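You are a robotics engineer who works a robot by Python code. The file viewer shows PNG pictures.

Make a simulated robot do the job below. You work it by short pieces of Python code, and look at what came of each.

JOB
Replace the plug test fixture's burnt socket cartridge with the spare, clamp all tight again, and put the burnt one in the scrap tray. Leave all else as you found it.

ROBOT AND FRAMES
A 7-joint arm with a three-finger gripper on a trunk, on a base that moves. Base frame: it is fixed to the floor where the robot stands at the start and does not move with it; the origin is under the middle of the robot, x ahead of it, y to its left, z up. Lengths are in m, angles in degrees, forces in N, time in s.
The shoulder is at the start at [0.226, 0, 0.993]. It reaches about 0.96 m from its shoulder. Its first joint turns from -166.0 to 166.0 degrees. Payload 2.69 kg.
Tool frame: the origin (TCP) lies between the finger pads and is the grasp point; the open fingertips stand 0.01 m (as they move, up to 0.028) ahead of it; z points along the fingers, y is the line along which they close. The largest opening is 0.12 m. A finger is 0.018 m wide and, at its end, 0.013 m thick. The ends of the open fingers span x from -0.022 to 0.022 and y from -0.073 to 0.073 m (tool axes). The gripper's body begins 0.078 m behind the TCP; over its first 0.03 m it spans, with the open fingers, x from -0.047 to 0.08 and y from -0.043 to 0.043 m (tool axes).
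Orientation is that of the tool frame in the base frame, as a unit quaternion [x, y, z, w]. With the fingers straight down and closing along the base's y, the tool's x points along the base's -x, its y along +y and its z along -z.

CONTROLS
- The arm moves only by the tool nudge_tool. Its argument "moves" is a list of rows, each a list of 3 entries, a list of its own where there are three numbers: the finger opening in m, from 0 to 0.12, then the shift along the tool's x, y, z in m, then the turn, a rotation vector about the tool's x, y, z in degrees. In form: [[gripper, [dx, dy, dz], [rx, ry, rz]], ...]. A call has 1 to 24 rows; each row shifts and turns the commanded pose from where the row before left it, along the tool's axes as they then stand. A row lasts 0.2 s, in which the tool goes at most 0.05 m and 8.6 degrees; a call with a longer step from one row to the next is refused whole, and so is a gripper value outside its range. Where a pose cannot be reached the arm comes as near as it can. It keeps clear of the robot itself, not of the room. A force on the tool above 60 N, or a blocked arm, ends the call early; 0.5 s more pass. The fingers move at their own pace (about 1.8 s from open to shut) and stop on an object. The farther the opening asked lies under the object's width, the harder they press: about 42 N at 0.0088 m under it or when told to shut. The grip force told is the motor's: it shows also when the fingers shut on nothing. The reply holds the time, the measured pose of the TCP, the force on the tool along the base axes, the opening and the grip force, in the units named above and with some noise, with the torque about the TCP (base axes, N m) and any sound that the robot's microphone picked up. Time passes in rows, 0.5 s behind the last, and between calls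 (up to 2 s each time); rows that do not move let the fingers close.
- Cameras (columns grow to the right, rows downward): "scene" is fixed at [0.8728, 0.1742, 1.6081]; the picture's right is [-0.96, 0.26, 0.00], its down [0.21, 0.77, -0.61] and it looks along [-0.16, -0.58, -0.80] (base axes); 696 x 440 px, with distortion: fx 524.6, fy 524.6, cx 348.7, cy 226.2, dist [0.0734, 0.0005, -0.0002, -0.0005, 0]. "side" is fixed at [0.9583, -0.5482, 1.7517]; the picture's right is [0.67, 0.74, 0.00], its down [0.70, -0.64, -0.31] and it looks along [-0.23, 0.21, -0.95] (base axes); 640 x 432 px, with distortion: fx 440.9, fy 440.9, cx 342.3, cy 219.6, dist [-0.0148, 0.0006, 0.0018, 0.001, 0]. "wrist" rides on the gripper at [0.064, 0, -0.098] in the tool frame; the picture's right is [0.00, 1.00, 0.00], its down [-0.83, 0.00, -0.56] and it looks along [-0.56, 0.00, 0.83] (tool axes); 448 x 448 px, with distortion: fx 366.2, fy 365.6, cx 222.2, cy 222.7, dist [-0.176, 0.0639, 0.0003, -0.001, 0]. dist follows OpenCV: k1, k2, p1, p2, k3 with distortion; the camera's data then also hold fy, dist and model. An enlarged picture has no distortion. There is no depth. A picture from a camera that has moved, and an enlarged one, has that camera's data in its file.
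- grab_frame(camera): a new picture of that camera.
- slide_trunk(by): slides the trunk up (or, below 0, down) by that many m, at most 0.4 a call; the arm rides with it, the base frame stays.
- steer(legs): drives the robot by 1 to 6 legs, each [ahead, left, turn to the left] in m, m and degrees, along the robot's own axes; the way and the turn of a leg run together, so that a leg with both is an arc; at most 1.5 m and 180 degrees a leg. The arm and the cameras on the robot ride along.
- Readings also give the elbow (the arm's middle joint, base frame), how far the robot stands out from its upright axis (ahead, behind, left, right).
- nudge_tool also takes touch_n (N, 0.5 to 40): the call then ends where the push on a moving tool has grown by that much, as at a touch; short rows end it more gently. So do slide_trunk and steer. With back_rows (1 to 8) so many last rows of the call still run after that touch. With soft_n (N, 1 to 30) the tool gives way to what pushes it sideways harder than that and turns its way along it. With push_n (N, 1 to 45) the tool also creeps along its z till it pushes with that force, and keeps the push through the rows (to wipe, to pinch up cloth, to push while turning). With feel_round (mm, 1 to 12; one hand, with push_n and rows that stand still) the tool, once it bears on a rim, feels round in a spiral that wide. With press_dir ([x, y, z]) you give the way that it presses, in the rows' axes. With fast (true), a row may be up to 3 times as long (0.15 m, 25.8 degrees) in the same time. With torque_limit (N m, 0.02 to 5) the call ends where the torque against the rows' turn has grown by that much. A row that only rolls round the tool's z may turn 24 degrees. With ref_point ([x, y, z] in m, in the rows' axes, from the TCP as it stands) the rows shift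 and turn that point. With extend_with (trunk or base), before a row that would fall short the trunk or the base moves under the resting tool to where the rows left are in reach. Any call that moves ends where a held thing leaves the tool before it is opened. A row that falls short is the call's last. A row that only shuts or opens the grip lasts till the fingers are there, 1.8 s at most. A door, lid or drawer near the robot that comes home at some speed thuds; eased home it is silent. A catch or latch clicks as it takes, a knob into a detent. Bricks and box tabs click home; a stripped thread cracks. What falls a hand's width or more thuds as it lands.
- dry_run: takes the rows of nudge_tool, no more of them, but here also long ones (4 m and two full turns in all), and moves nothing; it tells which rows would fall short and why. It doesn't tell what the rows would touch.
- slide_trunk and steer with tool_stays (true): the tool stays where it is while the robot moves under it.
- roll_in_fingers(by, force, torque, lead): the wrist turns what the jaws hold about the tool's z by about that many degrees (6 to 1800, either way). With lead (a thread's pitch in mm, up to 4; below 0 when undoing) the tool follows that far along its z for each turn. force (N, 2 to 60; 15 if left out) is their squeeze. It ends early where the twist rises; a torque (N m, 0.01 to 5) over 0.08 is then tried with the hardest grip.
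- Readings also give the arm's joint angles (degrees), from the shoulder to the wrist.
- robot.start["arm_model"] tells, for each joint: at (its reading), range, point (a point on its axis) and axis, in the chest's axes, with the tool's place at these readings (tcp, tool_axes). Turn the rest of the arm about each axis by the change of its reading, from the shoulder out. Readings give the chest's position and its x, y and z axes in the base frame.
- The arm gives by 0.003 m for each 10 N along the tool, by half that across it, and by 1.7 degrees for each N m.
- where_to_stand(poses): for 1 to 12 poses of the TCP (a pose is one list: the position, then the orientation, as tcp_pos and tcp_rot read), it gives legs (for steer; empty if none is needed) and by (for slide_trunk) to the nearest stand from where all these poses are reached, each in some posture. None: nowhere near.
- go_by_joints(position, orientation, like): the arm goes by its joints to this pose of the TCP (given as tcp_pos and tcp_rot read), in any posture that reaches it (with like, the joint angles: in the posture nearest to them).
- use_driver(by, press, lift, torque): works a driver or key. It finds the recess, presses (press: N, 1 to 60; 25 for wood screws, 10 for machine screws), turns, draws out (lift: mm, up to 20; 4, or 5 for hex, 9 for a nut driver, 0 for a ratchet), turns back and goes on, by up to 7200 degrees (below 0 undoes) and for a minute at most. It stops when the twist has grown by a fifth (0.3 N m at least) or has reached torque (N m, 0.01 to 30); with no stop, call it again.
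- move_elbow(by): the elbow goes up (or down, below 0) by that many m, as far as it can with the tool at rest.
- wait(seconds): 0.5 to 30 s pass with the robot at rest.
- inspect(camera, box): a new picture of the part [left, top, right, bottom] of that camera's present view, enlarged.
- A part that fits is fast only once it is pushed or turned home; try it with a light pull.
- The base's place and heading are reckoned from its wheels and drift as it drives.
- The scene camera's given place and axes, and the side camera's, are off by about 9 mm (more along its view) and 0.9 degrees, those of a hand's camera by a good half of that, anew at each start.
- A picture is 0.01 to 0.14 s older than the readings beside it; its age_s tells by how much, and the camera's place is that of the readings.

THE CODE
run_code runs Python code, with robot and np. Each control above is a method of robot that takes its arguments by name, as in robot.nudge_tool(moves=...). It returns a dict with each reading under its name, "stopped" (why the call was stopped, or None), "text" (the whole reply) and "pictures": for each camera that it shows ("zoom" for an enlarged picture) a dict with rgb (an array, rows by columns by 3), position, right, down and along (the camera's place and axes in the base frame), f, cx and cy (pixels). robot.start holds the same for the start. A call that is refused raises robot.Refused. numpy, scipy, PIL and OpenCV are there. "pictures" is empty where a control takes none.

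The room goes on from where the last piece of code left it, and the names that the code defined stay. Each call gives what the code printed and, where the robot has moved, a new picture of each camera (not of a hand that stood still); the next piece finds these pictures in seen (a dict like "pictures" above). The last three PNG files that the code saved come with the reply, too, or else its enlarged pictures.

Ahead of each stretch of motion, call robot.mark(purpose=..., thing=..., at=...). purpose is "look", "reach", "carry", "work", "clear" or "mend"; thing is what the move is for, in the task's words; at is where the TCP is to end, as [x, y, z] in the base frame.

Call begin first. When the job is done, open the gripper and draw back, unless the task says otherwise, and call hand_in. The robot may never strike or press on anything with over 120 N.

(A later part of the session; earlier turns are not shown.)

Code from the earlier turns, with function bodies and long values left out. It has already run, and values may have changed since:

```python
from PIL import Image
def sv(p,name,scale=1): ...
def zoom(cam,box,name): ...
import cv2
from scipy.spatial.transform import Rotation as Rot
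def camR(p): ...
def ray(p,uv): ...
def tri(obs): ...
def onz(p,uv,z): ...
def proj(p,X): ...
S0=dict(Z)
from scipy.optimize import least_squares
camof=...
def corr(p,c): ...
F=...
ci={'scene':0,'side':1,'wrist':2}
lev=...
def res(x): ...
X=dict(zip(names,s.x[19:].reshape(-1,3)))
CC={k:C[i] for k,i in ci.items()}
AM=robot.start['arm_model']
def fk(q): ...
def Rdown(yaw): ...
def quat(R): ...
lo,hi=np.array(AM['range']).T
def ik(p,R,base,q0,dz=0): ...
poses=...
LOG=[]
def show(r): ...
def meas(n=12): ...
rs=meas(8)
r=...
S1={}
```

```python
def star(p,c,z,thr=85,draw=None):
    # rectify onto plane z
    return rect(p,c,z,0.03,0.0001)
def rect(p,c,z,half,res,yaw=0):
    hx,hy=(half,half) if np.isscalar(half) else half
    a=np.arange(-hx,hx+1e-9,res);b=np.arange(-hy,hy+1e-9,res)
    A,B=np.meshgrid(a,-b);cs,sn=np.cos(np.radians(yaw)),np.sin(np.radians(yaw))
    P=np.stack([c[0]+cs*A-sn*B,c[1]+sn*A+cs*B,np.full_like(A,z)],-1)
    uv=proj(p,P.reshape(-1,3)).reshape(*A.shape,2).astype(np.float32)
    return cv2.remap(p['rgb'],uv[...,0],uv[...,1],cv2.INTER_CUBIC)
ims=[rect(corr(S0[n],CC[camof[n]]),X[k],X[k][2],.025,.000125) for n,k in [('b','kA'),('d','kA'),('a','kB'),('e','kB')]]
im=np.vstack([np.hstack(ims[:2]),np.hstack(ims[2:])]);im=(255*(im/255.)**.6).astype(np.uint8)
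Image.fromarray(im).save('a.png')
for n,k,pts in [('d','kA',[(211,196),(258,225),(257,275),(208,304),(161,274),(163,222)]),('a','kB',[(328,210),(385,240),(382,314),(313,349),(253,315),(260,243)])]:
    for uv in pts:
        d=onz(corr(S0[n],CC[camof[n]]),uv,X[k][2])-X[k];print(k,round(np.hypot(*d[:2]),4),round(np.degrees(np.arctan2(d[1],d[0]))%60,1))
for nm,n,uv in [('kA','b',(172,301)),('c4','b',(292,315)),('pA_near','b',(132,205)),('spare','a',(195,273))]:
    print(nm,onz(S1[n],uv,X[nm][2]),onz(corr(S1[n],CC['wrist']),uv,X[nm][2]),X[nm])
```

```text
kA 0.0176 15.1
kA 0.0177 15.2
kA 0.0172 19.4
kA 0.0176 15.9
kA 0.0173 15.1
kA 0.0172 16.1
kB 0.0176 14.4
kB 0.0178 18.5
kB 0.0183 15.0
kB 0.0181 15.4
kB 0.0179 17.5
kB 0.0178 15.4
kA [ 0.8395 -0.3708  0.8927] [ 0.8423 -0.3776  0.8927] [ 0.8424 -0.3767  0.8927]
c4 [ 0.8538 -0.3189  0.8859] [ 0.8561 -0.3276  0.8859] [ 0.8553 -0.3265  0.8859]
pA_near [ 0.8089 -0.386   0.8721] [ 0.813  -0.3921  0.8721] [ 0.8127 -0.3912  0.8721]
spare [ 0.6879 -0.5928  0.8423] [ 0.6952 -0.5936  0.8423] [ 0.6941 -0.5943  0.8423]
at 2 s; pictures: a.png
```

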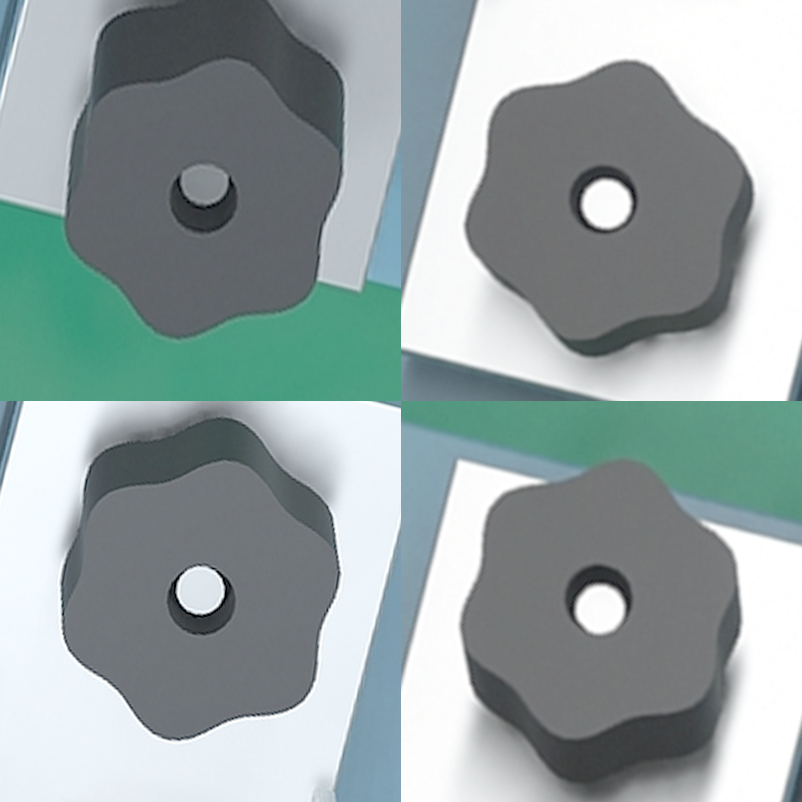

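```python
class St: pass
st=St();st.p=np.array(LOG[-1]['tcp_pos']);st.R=Rot.from_quat(LOG[-1]['tcp_rot']).as_matrix();st.g=0.12
def sync(r=None):
    r=r or LOG[-1];st.p=np.array(r['tcp_pos']);st.R=Rot.from_quat(r['tcp_rot']).as_matrix()
def yawof(R): return np.degrees(np.arctan2(-R[0,1],R[1,1]))
def brief(r):
    LOG.append(r);R=Rot.from_quat(r['tcp_rot']).as_matrix()
    keys=('clock','tcp_pos','tcp_rot','wrist_force','ft_torque','opening','gripper_force','joint angles','elbow','trunk travel','robot x','stands out','chest ')
    extra=[l for l in r['text'].split('\n') if not l.startswith(keys)]
    print('t',r['clock'],'p',r['tcp_pos'],'yaw %.1f'%yawof(R),'tilt',np.degrees(R[:2,2]).round(2),'F',r['wrist_force'],'T',r['ft_torque'],'open',r['opening'],r['gripper_force'],'\n   q',r['joint angles'],'trunk',r['trunk travel left (down, up)'],'stopped',r['stopped'],extra)
    return r
def plan(wps,v=0.04,w=7.5,blend=0.02):
    # wps: list of (pos,yaw or R,grip). One flowing path with rounded corners and eased ends.
    P=[st.p]+[np.array(a[0],float) for a in wps]
    Rs=[st.R]+[Rdown(a[1]) if np.isscalar(a[1]) else a[1] for a in wps]
    G=[st.g]+[a[2] for a in wps]
    from scipy.spatial.transform import Slerp
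    d=[max(np.linalg.norm(P[i+1]-P[i])/(wps[i][3] if len(wps[i])>3 else v),np.degrees(Rot.from_matrix(Rs[i].T@Rs[i+1]).magnitude())/w,1e-3) for i in range(len(wps))]
    s=np.r_[0,np.cumsum(d)];n=int(np.ceil(s[-1]));t=np.r_[0,0,np.linspace(0,s[-1],n+1),s[-1],s[-1]]
    sl=Slerp(s,Rot.from_matrix(Rs));PP=np.array([np.interp(t,s,np.array(P)[:,k]) for k in range(3)]).T
    k=np.array([.25,.5,.25]);out=[]
    for i in range(2,len(t)-1):
        tt=min(k@t[i-1:i+2],s[-1]);j=min(np.searchsorted(s,t[i-1],side='right'),len(wps))
        out.append((k@PP[i-1:i+2],sl(tt).as_matrix(),G[j]))
    return out
def torows(path):
    p,R=st.p,st.R;rows=[]
    for q,Q,g in path:
        rows.append([float(g),(R.T@(q-p)).tolist(),np.degrees(Rot.from_matrix(R.T@Q).as_rotvec()).tolist()]);p,R=q,Q
    return rows
def go(wps,v=0.04,w=7.5,hold=0,**kw):
    path=plan(wps,v,w);path+= [path[-1]]*hold;rows=torows(path)
    assert len(rows)<=24,len(rows)
    r=robot.nudge_tool(moves=rows,**kw);brief(r)
    st.p,st.R,st.g=path[-1]
    if r['stopped']: sync(r)
    else: print('   err mm',((np.array(r['tcp_pos'])-st.p)*1000).round(1),'rows',len(rows))
    return r
YAW=75.7
tgt=[X['kA'][0],X['kA'][1]-.0005,0.955]
print(robot.dry_run(moves=torows(plan([(tgt,YAW,.05)])))['text'])
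robot.mark(purpose='reach',thing='clamp knob at the socket 4 end of the fixture',at=[tgt[0],tgt[1],0.905])
r=go([(tgt,YAW,.05)])
```

```text
every row is in reach
t 5.3 p [0.8411, -0.3774, 0.9555] yaw 75.6 tilt [ 0.05 -0.25] F [-0.2, -0.3, -0.1] T [0.0, 0.01, 0.03] open 0.0496 0.0 
   q [-35.2, 107.0, 70.4, 112.4, 66.4, 100.5, 21.5] trunk [-0.57, 0.043] stopped None ["joints allow a turn about the tool's z of: [150.0, -200.0]"]
   err mm [-1.3 -0.2  0.5] rows 13
at 5 s; pictures: scene, wrist, side
```

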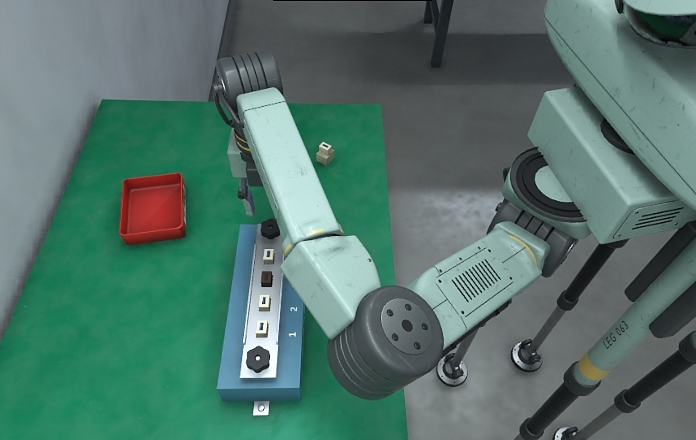

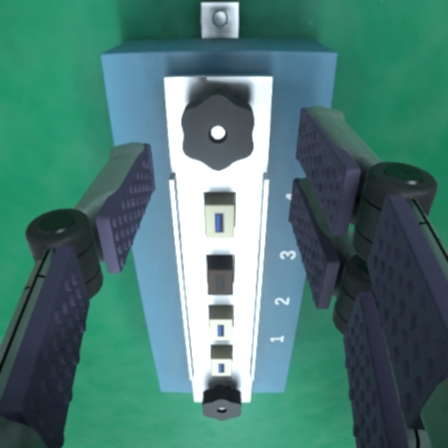

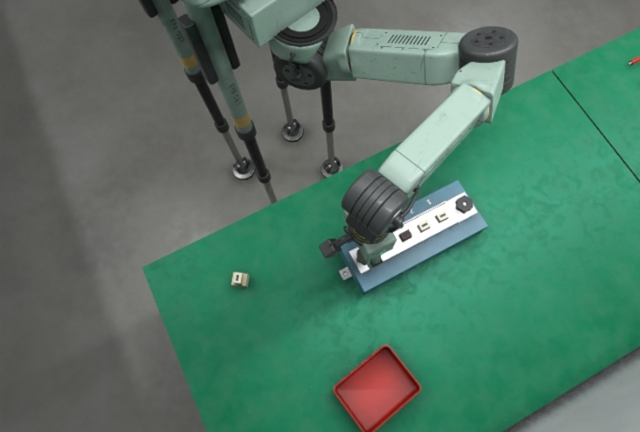

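```python
S2={}
S2['a']=zoom('wrist',[95,10,345,260],'a')
S2['b']=zoom('wrist',[135,260,305,430],'b')
S2['c']=zoom('scene',[225,175,300,250],'c')
```

```text
a (448, 448, 3) {'position': [0.8257, -0.4365, 1.054], 'right': [-0.9698, 0.2439, -0.0023], 'down': [0.2017, 0.8075, 0.5543], 'along': [0.1371, 0.537, -0.8324], 'f': 606.3, 'cx': 227.4, 'cy': 383.3, 'age_s': 0.102}
b (448, 448, 3) {'position': [0.8257, -0.4365, 1.054], 'right': [-0.9698, 0.2439, -0.0023], 'down': [0.2017, 0.8075, 0.5543], 'along': [0.1371, 0.537, -0.8324], 'f': 890.2, 'cx': 229.3, 'cy': -91.0, 'age_s': 0.102}
c (441, 696, 3) {'position': [0.8728, 0.1742, 1.6081], 'right': [-0.9645, 0.2641, 0.0], 'down': [0.2101, 0.767, -0.6063], 'along': [-0.1601, -0.5847, -0.7953], 'f': 3085.2, 'cx': 852.8, 'cy': 300.4, 'age_s': 0.081}
at 5 s; pictures: a.png, b.png, c.png
```

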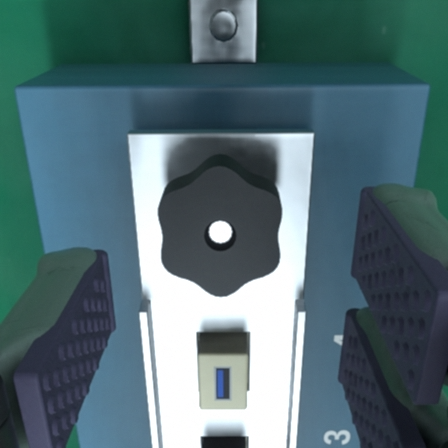

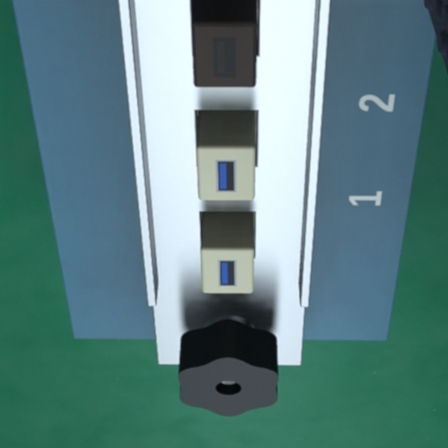

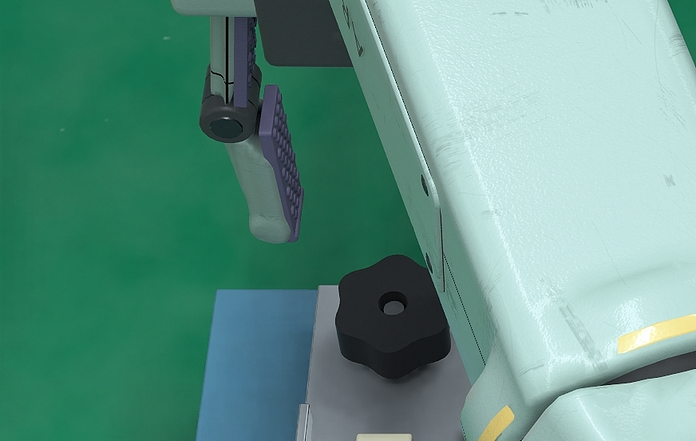

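```python
S2['d']=zoom('wrist',[155,65,285,195],'d')
S2['e']=zoom('wrist',[120,80,320,280],'e')
S2['f']=zoom('side',[325,220,400,290],'f')
```

```text
d (448, 448, 3) {'position': [0.8257, -0.4365, 1.054], 'right': [-0.9698, 0.2439, -0.0023], 'down': [0.2017, 0.8075, 0.5543], 'along': [0.1371, 0.537, -0.8324], 'f': 1202.5, 'cx': 231.1, 'cy': 539.3, 'age_s': 0.102}
e (448, 448, 3) {'position': [0.8257, -0.4365, 1.054], 'right': [-0.9698, 0.2439, -0.0023], 'down': [0.2017, 0.8075, 0.5543], 'along': [0.1371, 0.537, -0.8324], 'f': 787.6, 'cx': 228.6, 'cy': 321.3, 'age_s': 0.102}
f (435, 640, 3) {'position': [0.9583, -0.5482, 1.7517], 'right': [0.6719, 0.7407, 0.0], 'down': [0.7039, -0.6386, -0.311], 'along': [-0.2303, 0.2089, -0.9504], 'f': 2740.2, 'cx': 194.6, 'cy': -2.3, 'age_s': 0.095}
at 5 s; pictures: d.png, e.png, f.png
```

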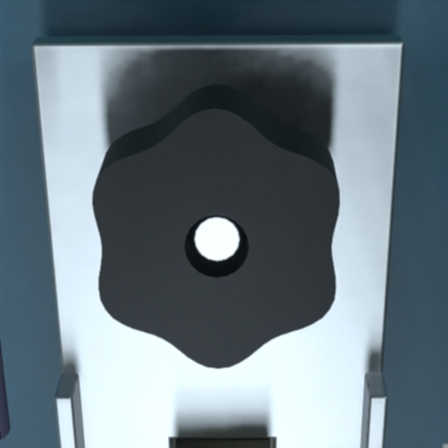

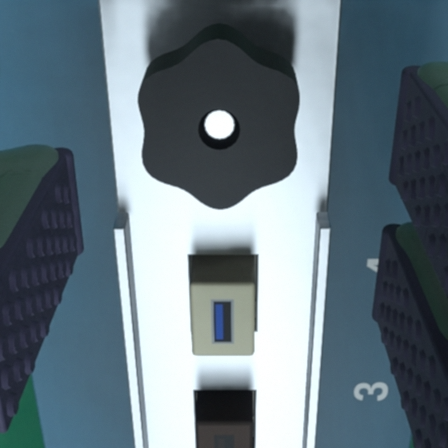

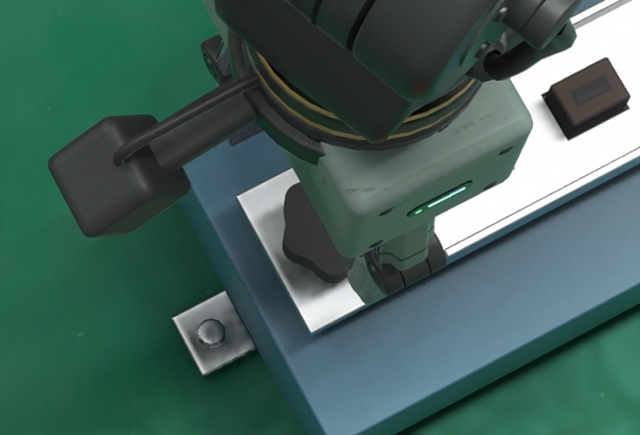

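```python
OBS={k:[(S0[n],('w0' if camof[n]=='wrist' else camof[n]),uv) for n,uv in o] for k,o in F.items()}
def add(p,view,**kw):
    for k,uv in kw.items(): OBS.setdefault(k,[]).append((p,view,uv))
add(S1['a'],'w1',spare=(195,273),sp1=(340,252),sp1b=(366,214),sp2=(248,351),sp3=(200,121),sp3b=(233,88))
add(S1['b'],'w1',kA=(172,301),c4=(292,315),pA_near=(132,205),pA_far=(84,303),bA_near=(135,104),bA_far=(30,330),ribA_near=(260,247),ribA_far=(205,341))
add(S2['d'],'w2',kA=(216.5,246),pA_near=(403,43),pA_far=(33,44),ribA_near=(386,397),ribA_far=(56,398))
add(S2['e'],'w2',c4=(222.5,321.5))
add(S2['a'],'w2',bA_near=(429,85),bA_far=(15,87))
add(S2['b'],'w2',kB=(228.5,387.5),c1=(227,272.5),c3=(224.5,57),pB_near=(301,365),pB_far=(159,365),bB_near=(387,340),bB_far=(74,338),ribB_near=(307.5,306),ribB_far=(149,305))
CAMT=np.array([.064,0,-.098])
p=S0['m'];Rc_t=np.array([[0,1,0],[-.8317,0,-.5552],[-.5552,0,.8317]]).T
def toolof(p):
    R=camR(p)@Rc_t.T;u,_,vt=np.linalg.svd(R);R=u@vt;return np.array(p['position'])-R@CAMT,R
for p,r in [(S0['m'],robot.start),(S1['a'],LOG[0]),(S2['a'],LOG[1])]:
    t,R=toolof(p);print(t,r['tcp_pos'],R.T@(np.array(p['position'])-r['tcp_pos']),yawof(R),np.degrees(R[:2,2]))
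# finger corners: (picture,view,handview pic,uv,side,xcode,openkey)
FT2=[]
def addf(p,view,hp,op,L):
    for uv,(a,b,sd) in L: FT2.append((p,view,hp,uv,a,b,sd,op))
code=[(0,1,-1),(0,-1,-1),(1,1,1),(1,-1,1),(-1,1,1),(-1,-1,1)]
addf(S0['m'],'w0',S0['m'],.12,zip([(42,172),(56,216),(417,137),(400,184),(393,207),(379,246)],code))
addf(S0['k'],'scene',S0['m'],.12,zip([(279,363),(238,369)],code))
addf(S0['l'],'side',S0['m'],.12,zip([(416,60),(444,86),(458,99),(487,126)],code[2:]))
addf(S1['c'],'side',S1['a'],.12,[((213,369),code[1]),((486,197),code[5])])
addf(S2['e'],'w2',S2['e'],.0498,zip([(73,150),(83,250),(403,68),(389,178),(383,226),(373,316)],code))
addf(S2['c'],'scene',S2['e'],.0498,zip([(304,194),(298,240)],code))
hv={id(S0['m']):'w0',id(S1['a']):'w1',id(S2['e']):'w2'}
def BA(verbose=True):
    global X,CC,ODO,FP,VW
    names=[k for k in OBS if len(OBS[k])>1];views=sorted({v for k in names for _,v,_ in OBS[k] if v[0]=='w'});ops=sorted({f[-1] for f in FT2})
    X0=np.array([tri([(corr(p,CC['wrist' if v[0]=='w' else v]),uv) for p,v,uv in OBS[k]])[0] for k in names])
    nv=len(views);no=len(ops)
    def unpack(x):
        return x[:18].reshape(3,6),x[18:21],x[21:24],dict(zip(ops,x[24:24+no])),dict(zip(views,x[24+no:24+no+6*nv].reshape(-1,6))),dict(zip(names,x[24+no+6*nv:].reshape(-1,3)))
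    def world(t,R,v,odo,V):
        if v[0]=='w':
            t=t+V[v][:3];R=Rot.from_rotvec(V[v][3:]).as_matrix()@R
        if v in('w0','scene','side'):
            Rz=Rot.from_rotvec([0,0,odo[2]]).as_matrix();t=Rz@t+[odo[0],odo[1],0];R=Rz@R
        return t,R
    def cam(p,v,C,odo,V):
        q=corr(p,C[2 if v[0]=='w' else ci[v]]);t,R=world(q['position'],camR(q),v,odo,V);q['position']=t;q['right'],q['down'],q['along']=R.T;return q
    def res(x):
        C,odo,fp,tz,V,X=unpack(x);r=[];cache={}
        def gc(p,v):
            if id(p) not in cache: cache[id(p)]=cam(p,v,C,odo,V)
            return cache[id(p)]
        for k in names:
            for p,v,uv in OBS[k]: r+=list((proj(gc(p,v),X[k])[0]-uv)/0.8)
        for p,v,hp,uv,a,b,sd,op in FT2:
            _,R=toolof(hp);t,R=world(np.array(hp['position']),R,hv[id(hp)],odo,V)
            r+=list((proj(gc(p,v),t+R@(np.array([a*fp[0]+b*fp[1],sd*(op/2+fp[2]),tz[op]])-CAMT))[0]-uv)/2.)
        for i,s in enumerate([1,1,.6]): r+=list(C[i,:3]/(np.array([.006,.006,.011])*s))+list(C[i,3:]/(np.radians(.7)*s))
        r+=list(odo/[.003,.003,.004])+list((fp-[.013,.009,0])/.001)
        for v in views: r+=list(V[v]/[.0003,.0003,.0003,.001,.001,.001])
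        for g in lev:
            z=np.array([X[k][2] for k in g if k in X]);r+=list((z-z.mean())/.0003)
        return np.array(r)
    x0=np.r_[np.array([CC[k] for k in ci]).ravel(),0,0,0,.013,.009,0,[.02]*no,np.zeros(6*nv),X0.ravel()]
    s=least_squares(res,x0,x_scale=.001,loss='soft_l1',f_scale=2)
    C,ODO,FP,tz,VW,X=unpack(s.x);CC={k:C[i] for k,i in ci.items()}
    cov=np.linalg.inv(s.jac.T@s.jac);sd=np.sqrt(np.diag(cov))
    print('cost',s.cost,len(s.fun),'max',np.abs(s.fun).max());print(C[:,:3],np.degrees(C[:,3:]),'sd wrist',sd[12:18],'odo',ODO,'fp',FP,tz)
    print({v:(VW[v]*1000).round(1) for v in views})
    if verbose:
        for k,e in zip(names,sd[24+no+6*nv:].reshape(-1,3)): print(k,X[k],e)
def cal(p,camn='wrist'):
    q=corr(p,CC[camn])
    if camn!='wrist':
        Rz=Rot.from_rotvec([0,0,ODO[2]]).as_matrix();q['position']=Rz@q['position']+[ODO[0],ODO[1],0];q['right'],q['down'],q['along']=(Rz@camR(q)).T
    return q
BA()
```

```text
[ 0.4065 -0.2851  1.0702] [0.4074, -0.2853, 1.0692] [ 0.0649  0.0002 -0.099 ] 0.2161208295127019 [ 0.     -0.0182]
[ 0.6448 -0.485   1.0693] [0.6453, -0.4859, 1.0681] [ 0.0645  0.0009 -0.0992] -0.24919475867100258 [-0.0079  0.034 ]
[ 0.8415 -0.3746  0.9559] [0.8411, -0.3774, 0.9555] [ 0.0612  0.0003 -0.0984] 75.88360118977077 [ 0.1145 -0.0964]
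cost 62.68563001701672 301 max 2.5915406123358764
[[-0.0012 -0.     -0.0093]
 [ 0.0058  0.0023  0.002 ]
 [ 0.0008  0.0034  0.0101]] [[-0.2871  1.1333 -1.2663]
 [-0.2868  0.0186 -0.335 ]
 [ 0.098  -0.5398 -0.1695]] sd wrist [0.0002 0.0025 0.0038 0.0012 0.0015 0.0018] odo [-0.0007 -0.0003  0.0017] fp [0.0132 0.0088 0.0006] {0.0498: np.float64(0.027383683490850803), 0.12: np.float64(0.00862628296564152)}
{'w0': array([-0. , -0. , -0.1,  0.3,  0.3, -0. ]), 'w1': array([ 0.2,  0.2,  0.4,  0. , -1.5,  2. ]), 'w2': array([-0.2, -0.2, -0.3, -1. ,  0.4, -1.6])}
kA [ 0.8444 -0.3744  0.89  ] [0.0004 0.0004 0.0046]
kB [ 0.9017 -0.1452  0.8901] [0.0007 0.0007 0.0046]
c1 [ 0.889  -0.1955  0.8832] [0.0006 0.0006 0.0046]
c4 [ 0.8571 -0.3239  0.8832] [0.0004 0.0004 0.0046]
c3 [ 0.8677 -0.2809  0.8832] [0.0005 0.0005 0.0046]
pA_near [ 0.8143 -0.3892  0.8694] [0.0004 0.0004 0.0046]
pA_far [ 0.8643 -0.4017  0.8694] [0.0004 0.0004 0.0046]
pB_near [ 0.8818 -0.1175  0.8697] [0.0007 0.0008 0.0046]
pB_far [ 0.9317 -0.13    0.8697] [0.0008 0.0008 0.0046]
bA_near [ 0.779  -0.3905  0.8542] [0.0004 0.0004 0.0046]
bA_far [ 0.895  -0.4194  0.8543] [0.0005 0.0005 0.0046]
bB_near [ 0.8517 -0.0998  0.8544] [0.0008 0.0008 0.0046]
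bB_far [ 0.967  -0.129   0.8545] [0.0008 0.0009 0.0046]
spare [ 0.6956 -0.5942  0.8396] [0.0005 0.0006 0.0046]
sp1 [ 0.698  -0.5746  0.8214] [0.0005 0.0005 0.0046]
sp1b [ 0.6977 -0.5744  0.8006] [0.0005 0.0006 0.0046]
sp2 [ 0.7156 -0.5937  0.8215] [0.0005 0.0006 0.0046]
sp2b [ 0.7156 -0.5935  0.8005] [0.0006 0.0006 0.0046]
sp3 [ 0.6759 -0.5949  0.8214] [0.0006 0.0006 0.0046]
sp3b [ 0.6757 -0.5948  0.8006] [0.0006 0.0006 0.0046]
tcorner [ 0.5281 -0.7381  0.8005] [0.0017 0.0017 0.0046]
ribA_near [ 0.8264 -0.3408  0.8788] [0.0004 0.0004 0.0046]
ribA_far [ 0.8764 -0.353   0.8788] [0.0004 0.0004 0.0046]
ribB_near [ 0.8698 -0.1663  0.8786] [0.0007 0.0007 0.0046]
ribB_far [ 0.9196 -0.1785  0.8787] [0.0007 0.0007 0.0046]
at 5 s; pictures: none, as the robot has not moved
```

```python
print(seen['wrist']['position'])
for i in range(3):
    r=brief(robot.wait(seconds=0.5));p=robot.grab_frame(camera='wrist')['pictures']['wrist'];t,R=toolof(p);print('   cam->',t,yawof(R),np.degrees(R[:2,2]),r['chest position'],r['robot x, y, heading'])
    a,b,_=fk(r['joint angles']);print('   fk',a)
S2['g']=zoom('wrist',[155,65,285,195],'g')
```

```text
[ 0.8257 -0.4365  1.054 ]
t 5.8 p [0.8409, -0.3774, 0.9557] yaw 75.6 tilt [ 0.14 -0.18] F [-0.5, -0.2, 0.6] T [0.0, 0.01, -0.01] open 0.0496 0.0 
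   q [-35.2, 107.0, 70.3, 112.5, 66.5, 100.5, 21.6] trunk [-0.57, 0.043] stopped None ['mean force: [0.07, 0.31, -0.23]']
   cam-> [ 0.8405 -0.3763  0.9558] 75.85757282172409 [ 0.0355 -0.1652] [0.3657, -0.1985, 0.9939] [0.2388, -0.1954, -0.3]
   fk [ 0.4759 -0.1755 -0.0379]
t 6.3 p [0.8408, -0.3774, 0.9558] yaw 75.6 tilt [ 0.14 -0.18] F [-0.3, -1.0, 0.6] T [-0.01, -0.02, -0.02] open 0.0496 0.1 
   q [-35.2, 107.0, 70.3, 112.5, 66.5, 100.5, 21.6] trunk [-0.57, 0.043] stopped None ['mean force: [0.0, -0.03, -0.1]']
   cam-> [ 0.8405 -0.3764  0.9558] 75.83573504456177 [ 0.0437 -0.1541] [0.3657, -0.1985, 0.9939] [0.2388, -0.1954, -0.3]
   fk [ 0.4759 -0.1755 -0.0379]
t 6.8 p [0.8409, -0.3774, 0.9558] yaw 75.6 tilt [ 0.14 -0.18] F [-0.2, -0.3, -0.8] T [0.04, 0.0, 0.0] open 0.0496 0.1 
   q [-35.2, 107.0, 70.3, 112.5, 66.5, 100.5, 21.6] trunk [-0.57, 0.043] stopped None ['mean force: [-0.1, -0.18, -0.35]']
   cam-> [ 0.8405 -0.3763  0.9558] 75.84063636569681 [ 0.038  -0.1573] [0.3657, -0.1985, 0.9939] [0.2388, -0.1954, -0.3]
   fk [ 0.4759 -0.1755 -0.0379]
g (448, 448, 3) {'position': [0.8248, -0.4381, 1.054], 'right': [-0.9696, 0.2446, -0.0013], 'down': [0.2031, 0.808, 0.5531], 'along': [0.1364, 0.5361, -0.8331], 'f': 1202.5, 'cx': 231.1, 'cy': 539.3, 'age_s': 0.092}
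at 7 s; pictures: scene, wrist, side, g.png
```

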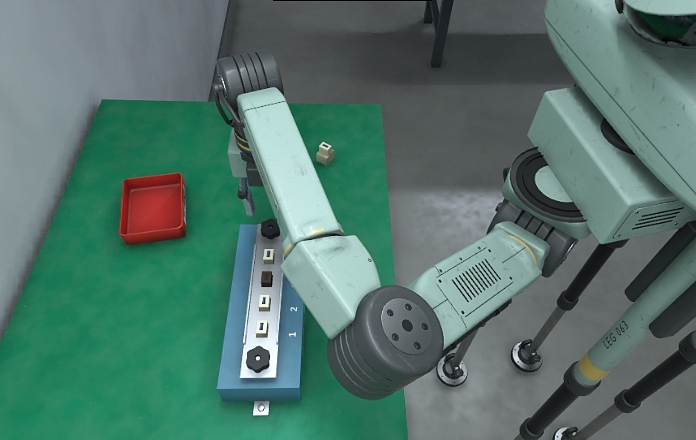

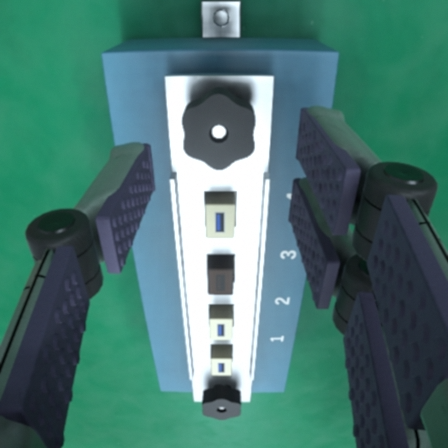

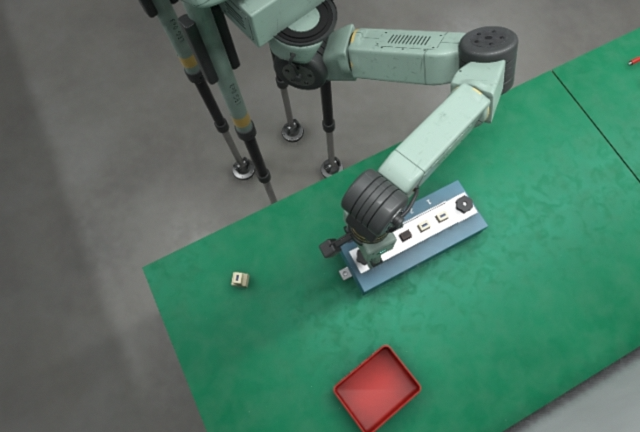

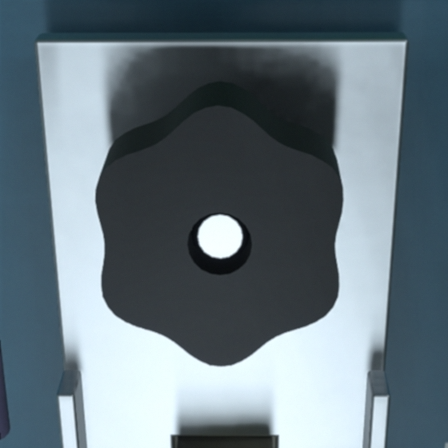

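```python
import inspect as _i
add(S2['g'],'w3',kA=(220,243.5),pA_near=(407,40),pA_far=(37,41),ribA_near=(390,394.5),ribA_far=(59,395.5))
def track(p0,p1,uv,h=14,s=14):
    g0=cv2.cvtColor(p0['rgb'],cv2.COLOR_RGB2GRAY).astype(np.float32);g1=cv2.cvtColor(p1['rgb'],cv2.COLOR_RGB2GRAY).astype(np.float32)
    T=cv2.getRectSubPix(g0,(2*h+1,2*h+1),tuple(map(float,uv)));W=cv2.getRectSubPix(g1,(2*(h+s)+1,)*2,tuple(map(float,uv)))
    m=cv2.matchTemplate(W,T,cv2.TM_CCOEFF_NORMED);j,i=np.unravel_index(m.argmax(),m.shape)
    if min(i,j)==0 or max(i,j)==2*s: return None,0
    dx=.5*(m[j,i-1]-m[j,i+1])/(m[j,i-1]-2*m[j,i]+m[j,i+1]);dy=.5*(m[j-1,i]-m[j+1,i])/(m[j-1,i]-2*m[j,i]+m[j+1,i])
    return (uv[0]+i-s+dx,uv[1]+j-s+dy),m.max()
def zq(cam,box): return robot.inspect(camera=cam,box=box)['pictures']['zoom']
S3={'a':zq('wrist',[95,10,345,260]),'b':zq('wrist',[135,260,305,430]),'e':zq('wrist',[120,80,320,280])}
for k in list(OBS):
    for p,v,uv in list(OBS[k]):
        for n in S3:
            if p is S2[n]:
                u2,sc_=track(p,S3[n],uv)
                if sc_>.9: OBS[k].append((S3[n],'w3',u2))
VSD={'w2':6,'w1':5}
def BA(verbose=True):
    global X,CC,ODO,FP,VW
    names=[k for k in OBS if len(OBS[k])>1];views=sorted({v for k in names for _,v,_ in OBS[k] if v[0]=='w'});ops=sorted({f[-1] for f in FT2})
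    X0=np.array([tri([(corr(p,CC['wrist' if v[0]=='w' else v]),uv) for p,v,uv in OBS[k]])[0] for k in names])
    nv=len(views);no=len(ops)
    def unpack(x):
        return x[:18].reshape(3,6),x[18:21],x[21:24],dict(zip(ops,x[24:24+no])),dict(zip(views,x[24+no:24+no+6*nv].reshape(-1,6))),dict(zip(names,x[24+no+6*nv:].reshape(-1,3)))
    def world(t,R,v,odo,V):
        if v[0]=='w':
            t=t+V[v][:3];R=Rot.from_rotvec(V[v][3:]).as_matrix()@R
        if v in('w0','scene','side'):
            Rz=Rot.from_rotvec([0,0,odo[2]]).as_matrix();t=Rz@t+[odo[0],odo[1],0];R=Rz@R
        return t,R
    def cam(p,v,C,odo,V):
        q=corr(p,C[2 if v[0]=='w' else ci[v]]);t,R=world(q['position'],camR(q),v,odo,V);q['position']=t;q['right'],q['down'],q['along']=R.T;return q
    def res(x):
        C,odo,fp,tz,V,X=unpack(x);r=[];cache={}
        def gc(p,v):
            if id(p) not in cache: cache[id(p)]=cam(p,v,C,odo,V)
            return cache[id(p)]
        for k in names:
            for p,v,uv in OBS[k]: r+=list((proj(gc(p,v),X[k])[0]-uv)/0.8)
        for p,v,hp,uv,a,b,sd,op in FT2:
            _,R=toolof(hp);t,R=world(np.array(hp['position']),R,hv[id(hp)],odo,V)
            r+=list((proj(gc(p,v),t+R@(np.array([a*fp[0]+b*fp[1],sd*(op/2+fp[2]),tz[op]])-CAMT))[0]-uv)/2.)
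        for i,s in enumerate([1,1,.6]): r+=list(C[i,:3]/(np.array([.006,.006,.011])*s))+list(C[i,3:]/(np.radians(.7)*s))
        r+=list(odo/[.003,.003,.004])+list((fp-[.013,.009,0])/.001)+[(tz[.12]-.01)/.001,(tz[.0498]-.028)/.001]
        for v in views: r+=list(V[v]/[.0003,.0003,.0003,.001,.001,.001]/([VSD.get(v,1)]*3+[1+VSD.get(v,0)/6]*3))
        for g in lev:
            z=np.array([X[k][2] for k in g if k in X]);r+=list((z-z.mean())/.0003)
        return np.array(r)
    x0=np.r_[np.array([CC[k] for k in ci]).ravel(),0,0,0,.013,.009,0,[.02]*no,np.zeros(6*nv),X0.ravel()]
    s=least_squares(res,x0,x_scale=.001,loss='soft_l1',f_scale=2)
    C,ODO,FP,tz,VW,X=unpack(s.x);CC={k:C[i] for k,i in ci.items()}
    cov=np.linalg.inv(s.jac.T@s.jac);sd=np.sqrt(np.diag(cov))
    print('cost',s.cost,len(s.fun),'max',np.abs(s.fun).max());print(C[:,:3],np.degrees(C[:,3:]),'sd wrist',sd[12:18],'odo',ODO,'fp',FP,tz)
    print({v:(VW[v]*1000).round(1) for v in views})
    if verbose:
        for k,e in zip(names,sd[24+no+6*nv:].reshape(-1,3)): print(k,X[k],e)
BA()
t,R=toolof(S2['g']);print('knob rel hand',X['kA']-t)
print('stud depth',tri([(cal(S2['g']),(220.5,236.5)),(cal(S0['b'],'scene'),(336.5,85.5)),(cal(S0['d'],'side'),(210.5,253))]))
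```

```text
cost 66.26600978892412 343 max 3.305437941331988
[[-0.0008  0.0011 -0.0037]
 [ 0.0056  0.001   0.007 ]
 [ 0.0009  0.003   0.0114]] [[-0.1962  1.2062 -1.2166]
 [-0.3021 -0.0632 -0.2469]
 [ 0.1395 -0.6269 -0.1373]] sd wrist [0.0003 0.0004 0.0008 0.0012 0.0018 0.0021] odo [ 0.0007 -0.0007  0.0006] fp [0.0131 0.0088 0.0004] {0.0498: np.float64(0.028139904994705024), 0.12: np.float64(0.009753398768629002)}
{'w0': array([-0. , -0. , -0.1,  0.3,  0.4, -0.1]), 'w1': array([ 0.1,  0.1,  0.8, -0.8, -0. ,  0.9]), 'w2': array([-1.6, -1.7, -0.1, -0.9,  0.8, -2.9]), 'w3': array([ 0. ,  0. ,  0.1,  0.5, -0.3,  0.3])}
kA [ 0.8431 -0.376   0.8897] [0.0004 0.0004 0.0009]
kB [ 0.9006 -0.1481  0.8895] [0.0007 0.0009 0.0009]
c1 [ 0.8879 -0.1982  0.8827] [0.0006 0.0007 0.0009]
c4 [ 0.8558 -0.3259  0.8827] [0.0004 0.0004 0.0009]
c3 [ 0.8665 -0.2831  0.8828] [0.0005 0.0005 0.0009]
pA_near [ 0.813  -0.3907  0.8692] [0.0004 0.0004 0.0009]
pA_far [ 0.8628 -0.4032  0.8692] [0.0004 0.0004 0.0009]
pB_near [ 0.8809 -0.1206  0.8693] [0.0008 0.0009 0.0009]
pB_far [ 0.9305 -0.133   0.8694] [0.0008 0.0009 0.0009]
bA_near [ 0.7779 -0.3919  0.8541] [0.0004 0.0004 0.001 ]
bA_far [ 0.8932 -0.421   0.8541] [0.0005 0.0005 0.001 ]
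bB_near [ 0.8508 -0.1029  0.854 ] [0.0008 0.001  0.001 ]
bB_far [ 0.9656 -0.1323  0.8542] [0.0009 0.001  0.001 ]
spare [ 0.6945 -0.5946  0.8398] [0.0008 0.0009 0.001 ]
sp1 [ 0.6968 -0.575   0.8216] [0.0007 0.0008 0.001 ]
sp1b [ 0.6966 -0.5749  0.8009] [0.0007 0.0008 0.0011]
sp2 [ 0.7144 -0.5941  0.8217] [0.0007 0.0009 0.001 ]
sp2b [ 0.7143 -0.5939  0.8008] [0.0008 0.0009 0.0011]
sp3 [ 0.6749 -0.5952  0.8217] [0.0008 0.0009 0.0011]
sp3b [ 0.6746 -0.5952  0.8009] [0.0008 0.0009 0.0011]
tcorner [ 0.5273 -0.7376  0.8009] [0.002  0.002  0.0011]
ribA_near [ 0.8251 -0.3425  0.8785] [0.0004 0.0004 0.0009]
ribA_far [ 0.8749 -0.3548  0.8784] [0.0004 0.0004 0.0009]
ribB_near [ 0.8689 -0.169   0.8781] [0.0007 0.0008 0.0009]
ribB_far [ 0.9183 -0.1813  0.8782] [0.0007 0.0008 0.0009]
knob rel hand [ 0.0026  0.0003 -0.0662]
stud depth (array([ 0.8433, -0.3759,  0.8865]), array([0.0001, 0.0001, 0.0002]))
at 7 s; pictures: 053_zoom.png, 054_zoom.png, 055_zoom.png
```

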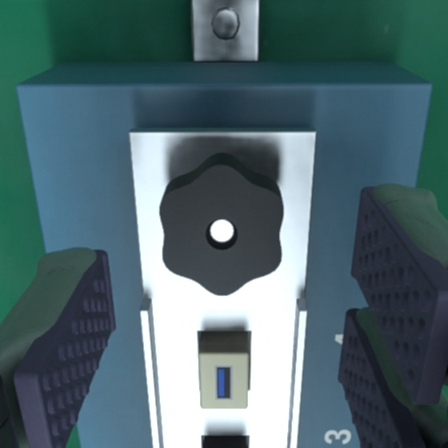

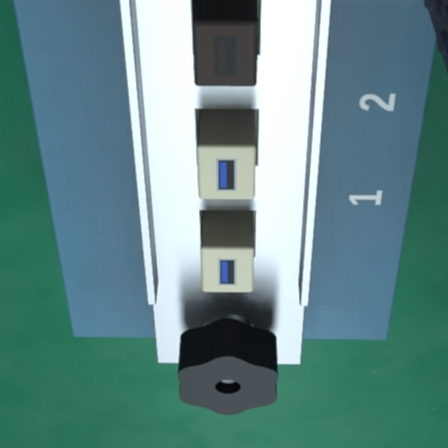

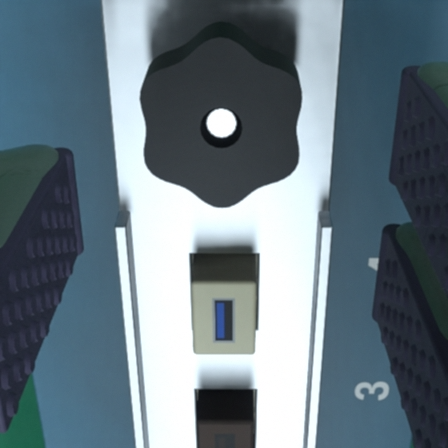

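```python
def hand():
    p=robot.grab_frame(camera='wrist')['pictures']['wrist'];t,R=toolof(p);print('   hand(cam)',t,'yaw %.2f'%yawof(R),np.degrees(R[:2,2]).round(2),'cmd',st.p,'d',((t-st.p)*1000).round(1));return t,R
r=go([([st.p[0]+.0024,st.p[1]+.0003,0.9083],75.7,.044,.02)],hold=3)
t,R=hand()
S4={'a':zoom('wrist',[115,85,335,305],'a'),'b':zoom('scene',[235,195,300,260],'b')}
```

```text
t 8.5 p [0.8457, -0.3774, 0.9095] yaw 75.6 tilt [ 0.14 -0.18] F [-0.2, -0.5, -0.5] T [0.04, 0.03, 0.0] open 0.0436 0.1 
   q [-35.5, 103.8, 75.0, 115.4, 71.1, 97.0, 21.2] trunk [-0.57, 0.043] stopped None ['mean force: [0.66, 0.08, 0.15]', "joints allow a turn about the tool's z of: [150.0, -200.0]"]
   err mm [ 0.9 -0.5  1.2] rows 8
   hand(cam) [ 0.8452 -0.376   0.9106] yaw 75.87 [ 0.19 -0.06] cmd [ 0.8448 -0.3769  0.9083] d [0.5 0.8 2.3]
a (448, 448, 3) {'position': [0.8293, -0.438, 1.0086], 'right': [-0.9697, 0.2442, -0.0034], 'down': [0.2013, 0.8071, 0.5551], 'along': [0.1383, 0.5376, -0.8318], 'f': 715.6, 'cx': 217.7, 'cy': 281.9, 'age_s': 0.089}
b (441, 696, 3) {'position': [0.8728, 0.1742, 1.6081], 'right': [-0.9645, 0.2641, 0.0], 'down': [0.2101, 0.767, -0.6063], 'along': [-0.1601, -0.5847, -0.7953], 'f': 3561.1, 'cx': 897.5, 'cy': 211.4, 'age_s': 0.102}
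at 9 s; pictures: scene, wrist, side, a.png, b.png
```

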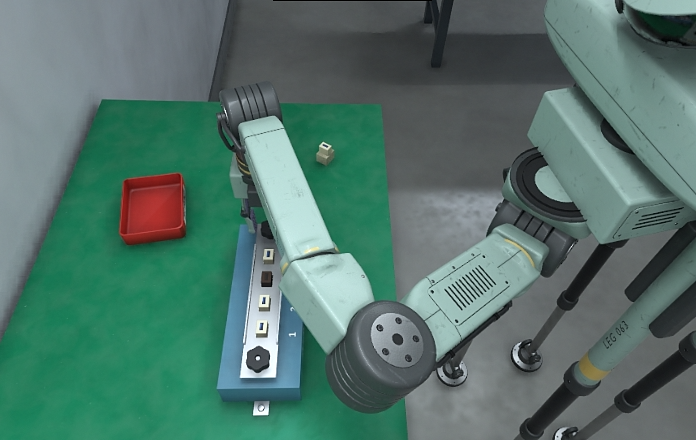

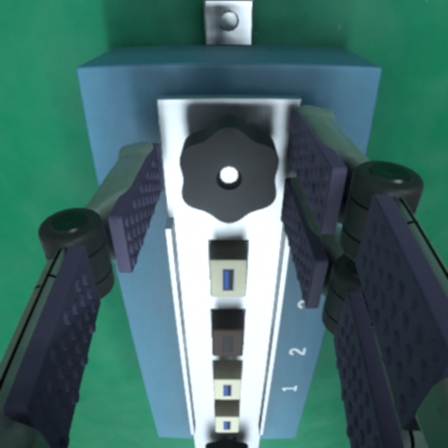

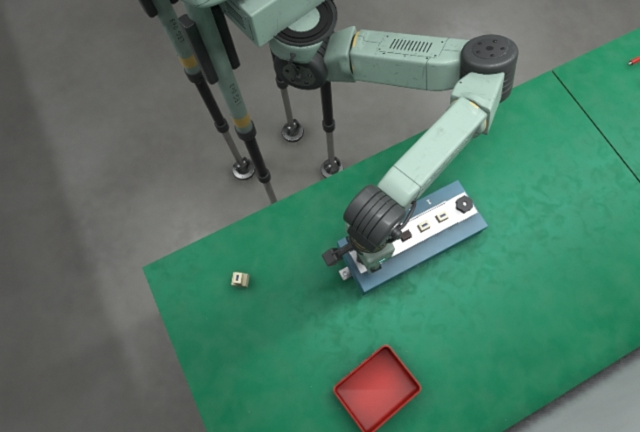

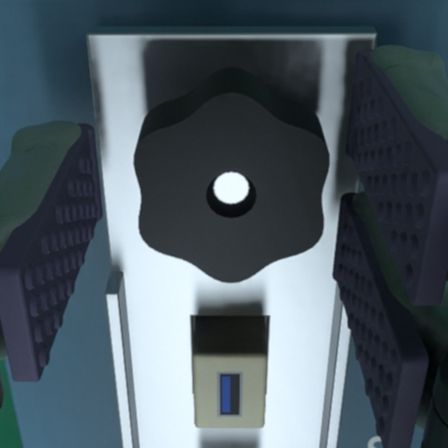

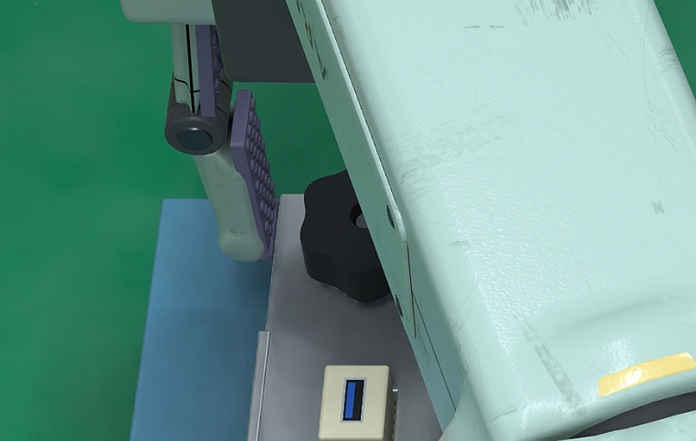

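```python
def camtool(p):
    # picture with its camera expressed in the tool frame
    q=dict(p);q['position']=CAMT;q['right'],q['down'],q['along']=Rc_t.T;return corr(q,CC['wrist'])
def pnp(p,pts,w=1):
    t0,R0=toolof(p);q=camtool(p);P=np.array([X[k] if isinstance(k,str) else k for k,_ in pts]);U=np.array([uv for _,uv in pts],float)
    def f(x):
        R=Rot.from_rotvec(x[3:]).as_matrix()@R0
        return np.r_[(proj(q,(P-t0-x[:3])@R)-U).ravel(),x[:3]/.003*w,x[3:]/.002*w]
    s=least_squares(f,np.zeros(6),x_scale=.001);R=Rot.from_rotvec(s.x[3:]).as_matrix()@R0
    print('   pnp',t0+s.x[:3],'yaw %.2f'%yawof(R),np.degrees(R[:2,2]).round(2),'vs reported mm',(s.x[:3]*1000).round(1),'rms %.2f'%np.sqrt(np.mean(s.fun[:-6]**2)));return t0+s.x[:3],R
L=dict(kA=(231,194),pA_near=(376,33),pA_far=(87,34),c4=(229.5,394),ribA_far=(105,293))
t,R=pnp(S4['a'],list(L.items()));print('knob in tool',R.T@(X['kA']-t))
add(S4['a'],'w4',**L);VSD['w4']=3
```

```text
pnp [ 0.8448 -0.3764  0.9094] yaw 75.86 [ 0.18 -0.07] vs reported mm [-0.4 -0.3 -1.2] rms 0.44
knob in tool [0.0001 0.0018 0.0198]
at 9 s; pictures: none, as the robot has not moved
```

```python
def rel(d,g=None,turn=0,n=1,hold=0,**kw):
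    # straight step(s) in the base frame from the commanded pose
    g=st.g if g is None else g;d=np.array(d,float)
    path=[(st.p+d*(i+1)/n,Rot.from_euler('z',turn*(i+1)/n,degrees=True).as_matrix()@st.R,g) for i in range(n)];path+=[path[-1]]*hold
    r=brief(robot.nudge_tool(moves=torows(path),**kw));st.p,st.R,st.g=path[-1]
    if r['stopped'] or 'push_n' in kw or 'soft_n' in kw: sync(r)
    return r
r=rel(st.R@[0,.0016,0],g=0.026,hold=4)
hand();p=zoom('wrist',[115,85,335,305],'a')
```

```text
t 9.6 p [0.843, -0.3766, 0.9096] yaw 75.6 tilt [-0.02 -0.16] F [-1.0, -0.4, 0.4] T [-0.02, 0.03, 0.04] open 0.0341 30.8 
   q [-35.6, 103.9, 74.9, 115.6, 71.0, 97.0, 21.0] trunk [-0.57, 0.043] stopped None ['mean force: [-0.34, 0.01, 0.04]', "joints allow a turn about the tool's z of: [150.0, -200.0]"]
   hand(cam) [ 0.844  -0.3751  0.9115] yaw 75.85 [ 0.21 -0.05] cmd [ 0.8432 -0.3765  0.9083] d [0.8 1.3 3.2]
a (448, 448, 3) {'position': [0.828, -0.4371, 1.0095], 'right': [-0.9697, 0.2445, -0.0039], 'down': [0.2013, 0.807, 0.5553], 'along': [0.1388, 0.5376, -0.8317], 'f': 715.6, 'cx': 217.7, 'cy': 281.9, 'age_s': 0.085}
at 10 s; pictures: scene, wrist, side, a.png
```

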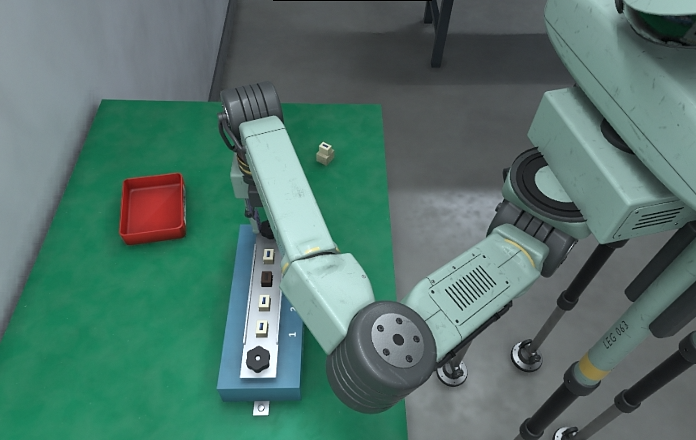

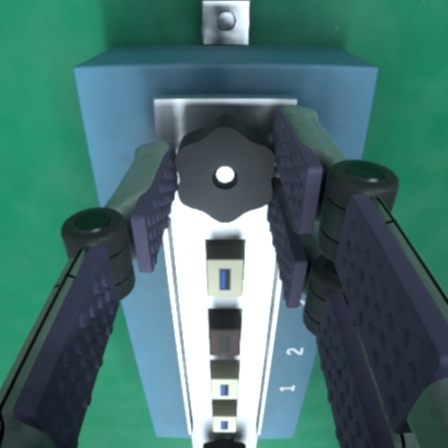

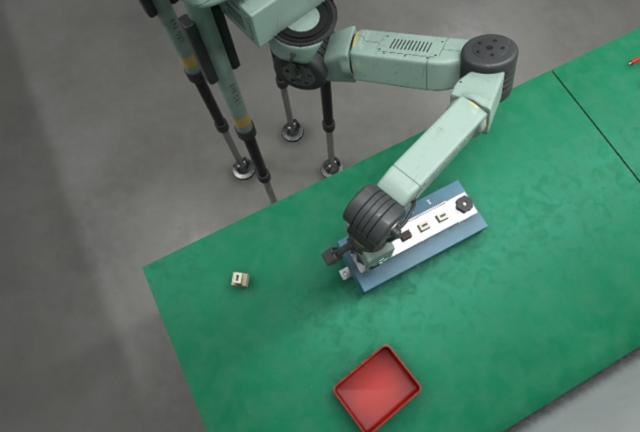

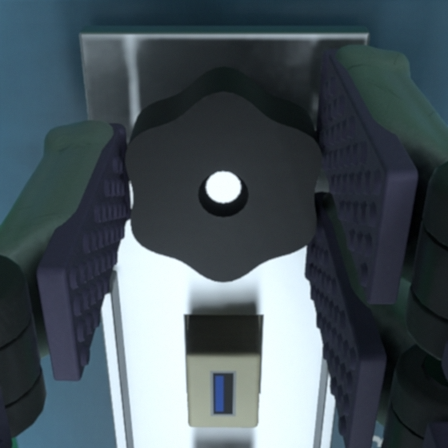

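```python
GA=dict(p=np.array(LOG[-1]['tcp_pos']),cmd=st.p.copy(),pic=p)
robot.mark(purpose='work',thing='clamp knob at the socket 4 end: unscrew',at=[0.843,-0.3766,0.92])
r=brief(robot.roll_in_fingers(by=-360,force=25,torque=2.0,lead=-1.0))
hand();p=zoom('wrist',[115,85,335,305],'a');pb=zoom('scene',[235,195,300,260],'b')
```

```text
t 21.6 p [0.843, -0.3756, 0.9134] yaw -104.0 tilt [-0.05  0.25] F [-0.3, 0.4, -0.1] T [-0.01, 0.0, 0.0] open 0.0508 0.1 
   q [-39.0, 123.8, 86.1, 115.2, 57.4, 79.5, -150.6] trunk [-0.57, 0.043] stopped None ['mean force: [-0.51, 0.07, -1.84]', 'fingers rolled: -360.0', 'strokes: 3']
   hand(cam) [ 0.8449 -0.3753  0.9124] yaw -103.72 [-0.12  0.16] cmd [ 0.8432 -0.3765  0.9083] d [1.7 1.2 4.1]
a (448, 448, 3) {'position': [0.8603, -0.3134, 1.0105], 'right': [0.9715, -0.2371, -0.0028], 'down': [-0.1961, -0.8095, 0.5533], 'along': [-0.1334, -0.537, -0.8329], 'f': 715.6, 'cx': 217.7, 'cy': 281.9, 'age_s': 0.104}
b (441, 696, 3) {'position': [0.8728, 0.1742, 1.6081], 'right': [-0.9645, 0.2641, 0.0], 'down': [0.2101, 0.767, -0.6063], 'along': [-0.1601, -0.5847, -0.7953], 'f': 3561.1, 'cx': 897.5, 'cy': 211.4, 'age_s': 0.083}
at 22 s; pictures: scene, wrist, side, a.png, b.png
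```

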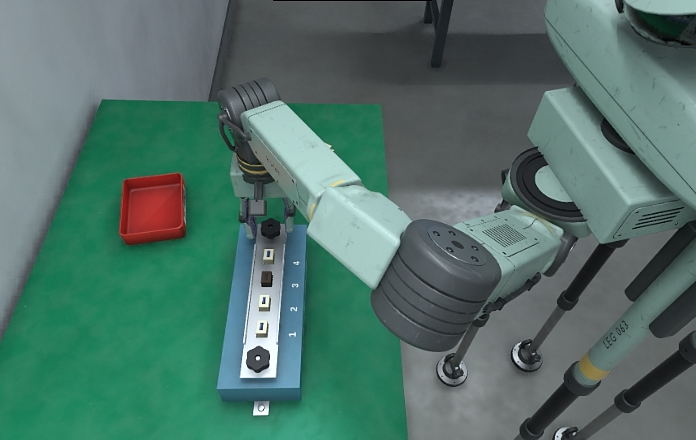

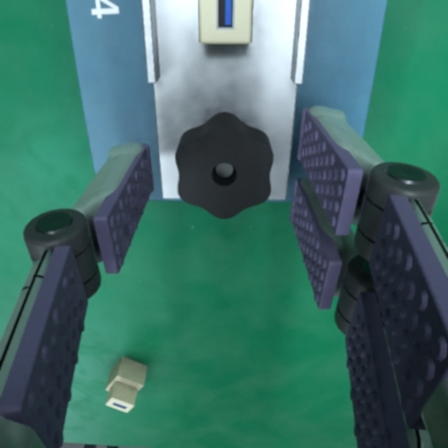

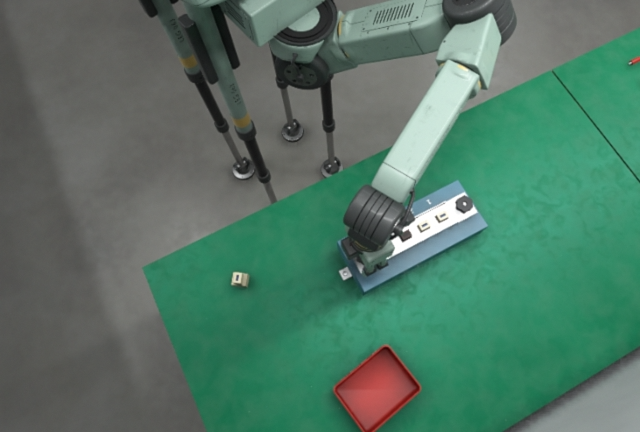

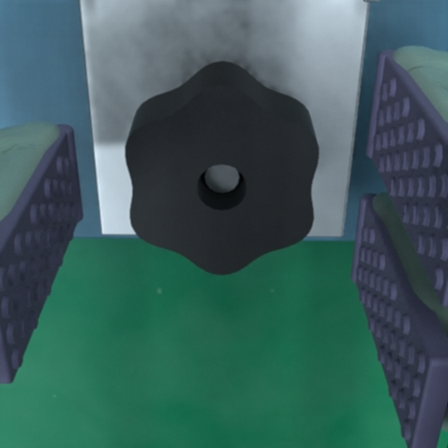

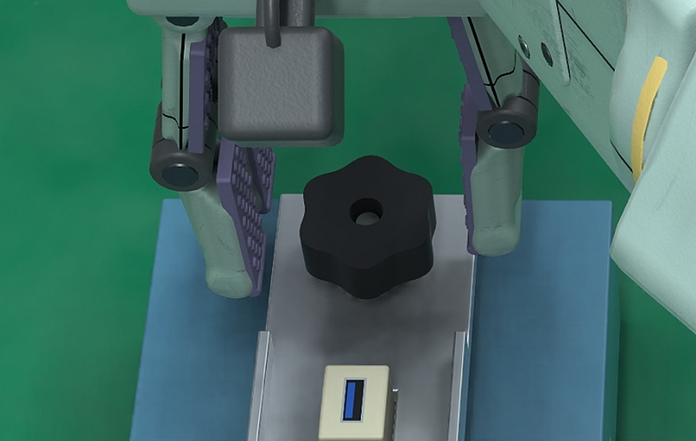

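```python
sync()
def rise(p,camn,uv,k):
    q=cal(p,camn);a=proj(q,X[k])[0];b=proj(q,X[k]+[0,0,.01])[0];d=b-a;s=(np.array(uv)-a)@d/(d@d);print('   pred',a,'rise mm %.2f'%(s*10),'lateral px',np.array(uv)-a-s*d);return s*.01
h=rise(pb,'scene',(366,211.5),'kA')
X['studA']=X['kA']-[0,0,.0032]
pf=zoom('wrist',[60,0,388,448],'a')
L=dict(pA_near=(103,234),pA_far=(344,236))
t,R=pnp(p,list(L.items())+[(X['kA']+[0,0,h],(222,187))]);print('knob in tool',R.T@(X['kA']+[0,0,h]-t))
```

```text
pred [366.7362 213.2726] rise mm 0.76 lateral px [-0.4638  0.0686]
a (448, 448, 3) {'position': [0.8603, -0.3134, 1.0105], 'right': [0.9715, -0.2371, -0.0028], 'down': [-0.1961, -0.8095, 0.5533], 'along': [-0.1334, -0.537, -0.8329], 'f': 331.4, 'cx': 221.6, 'cy': 222.7, 'age_s': 0.104}
   pnp [ 0.8426 -0.3768  0.9116] yaw -103.74 [-0.14  0.16] vs reported mm [-2.3 -1.5 -0.8] rms 0.32
knob in tool [0.0008 0.0004 0.0212]
at 22 s; pictures: a.png
```

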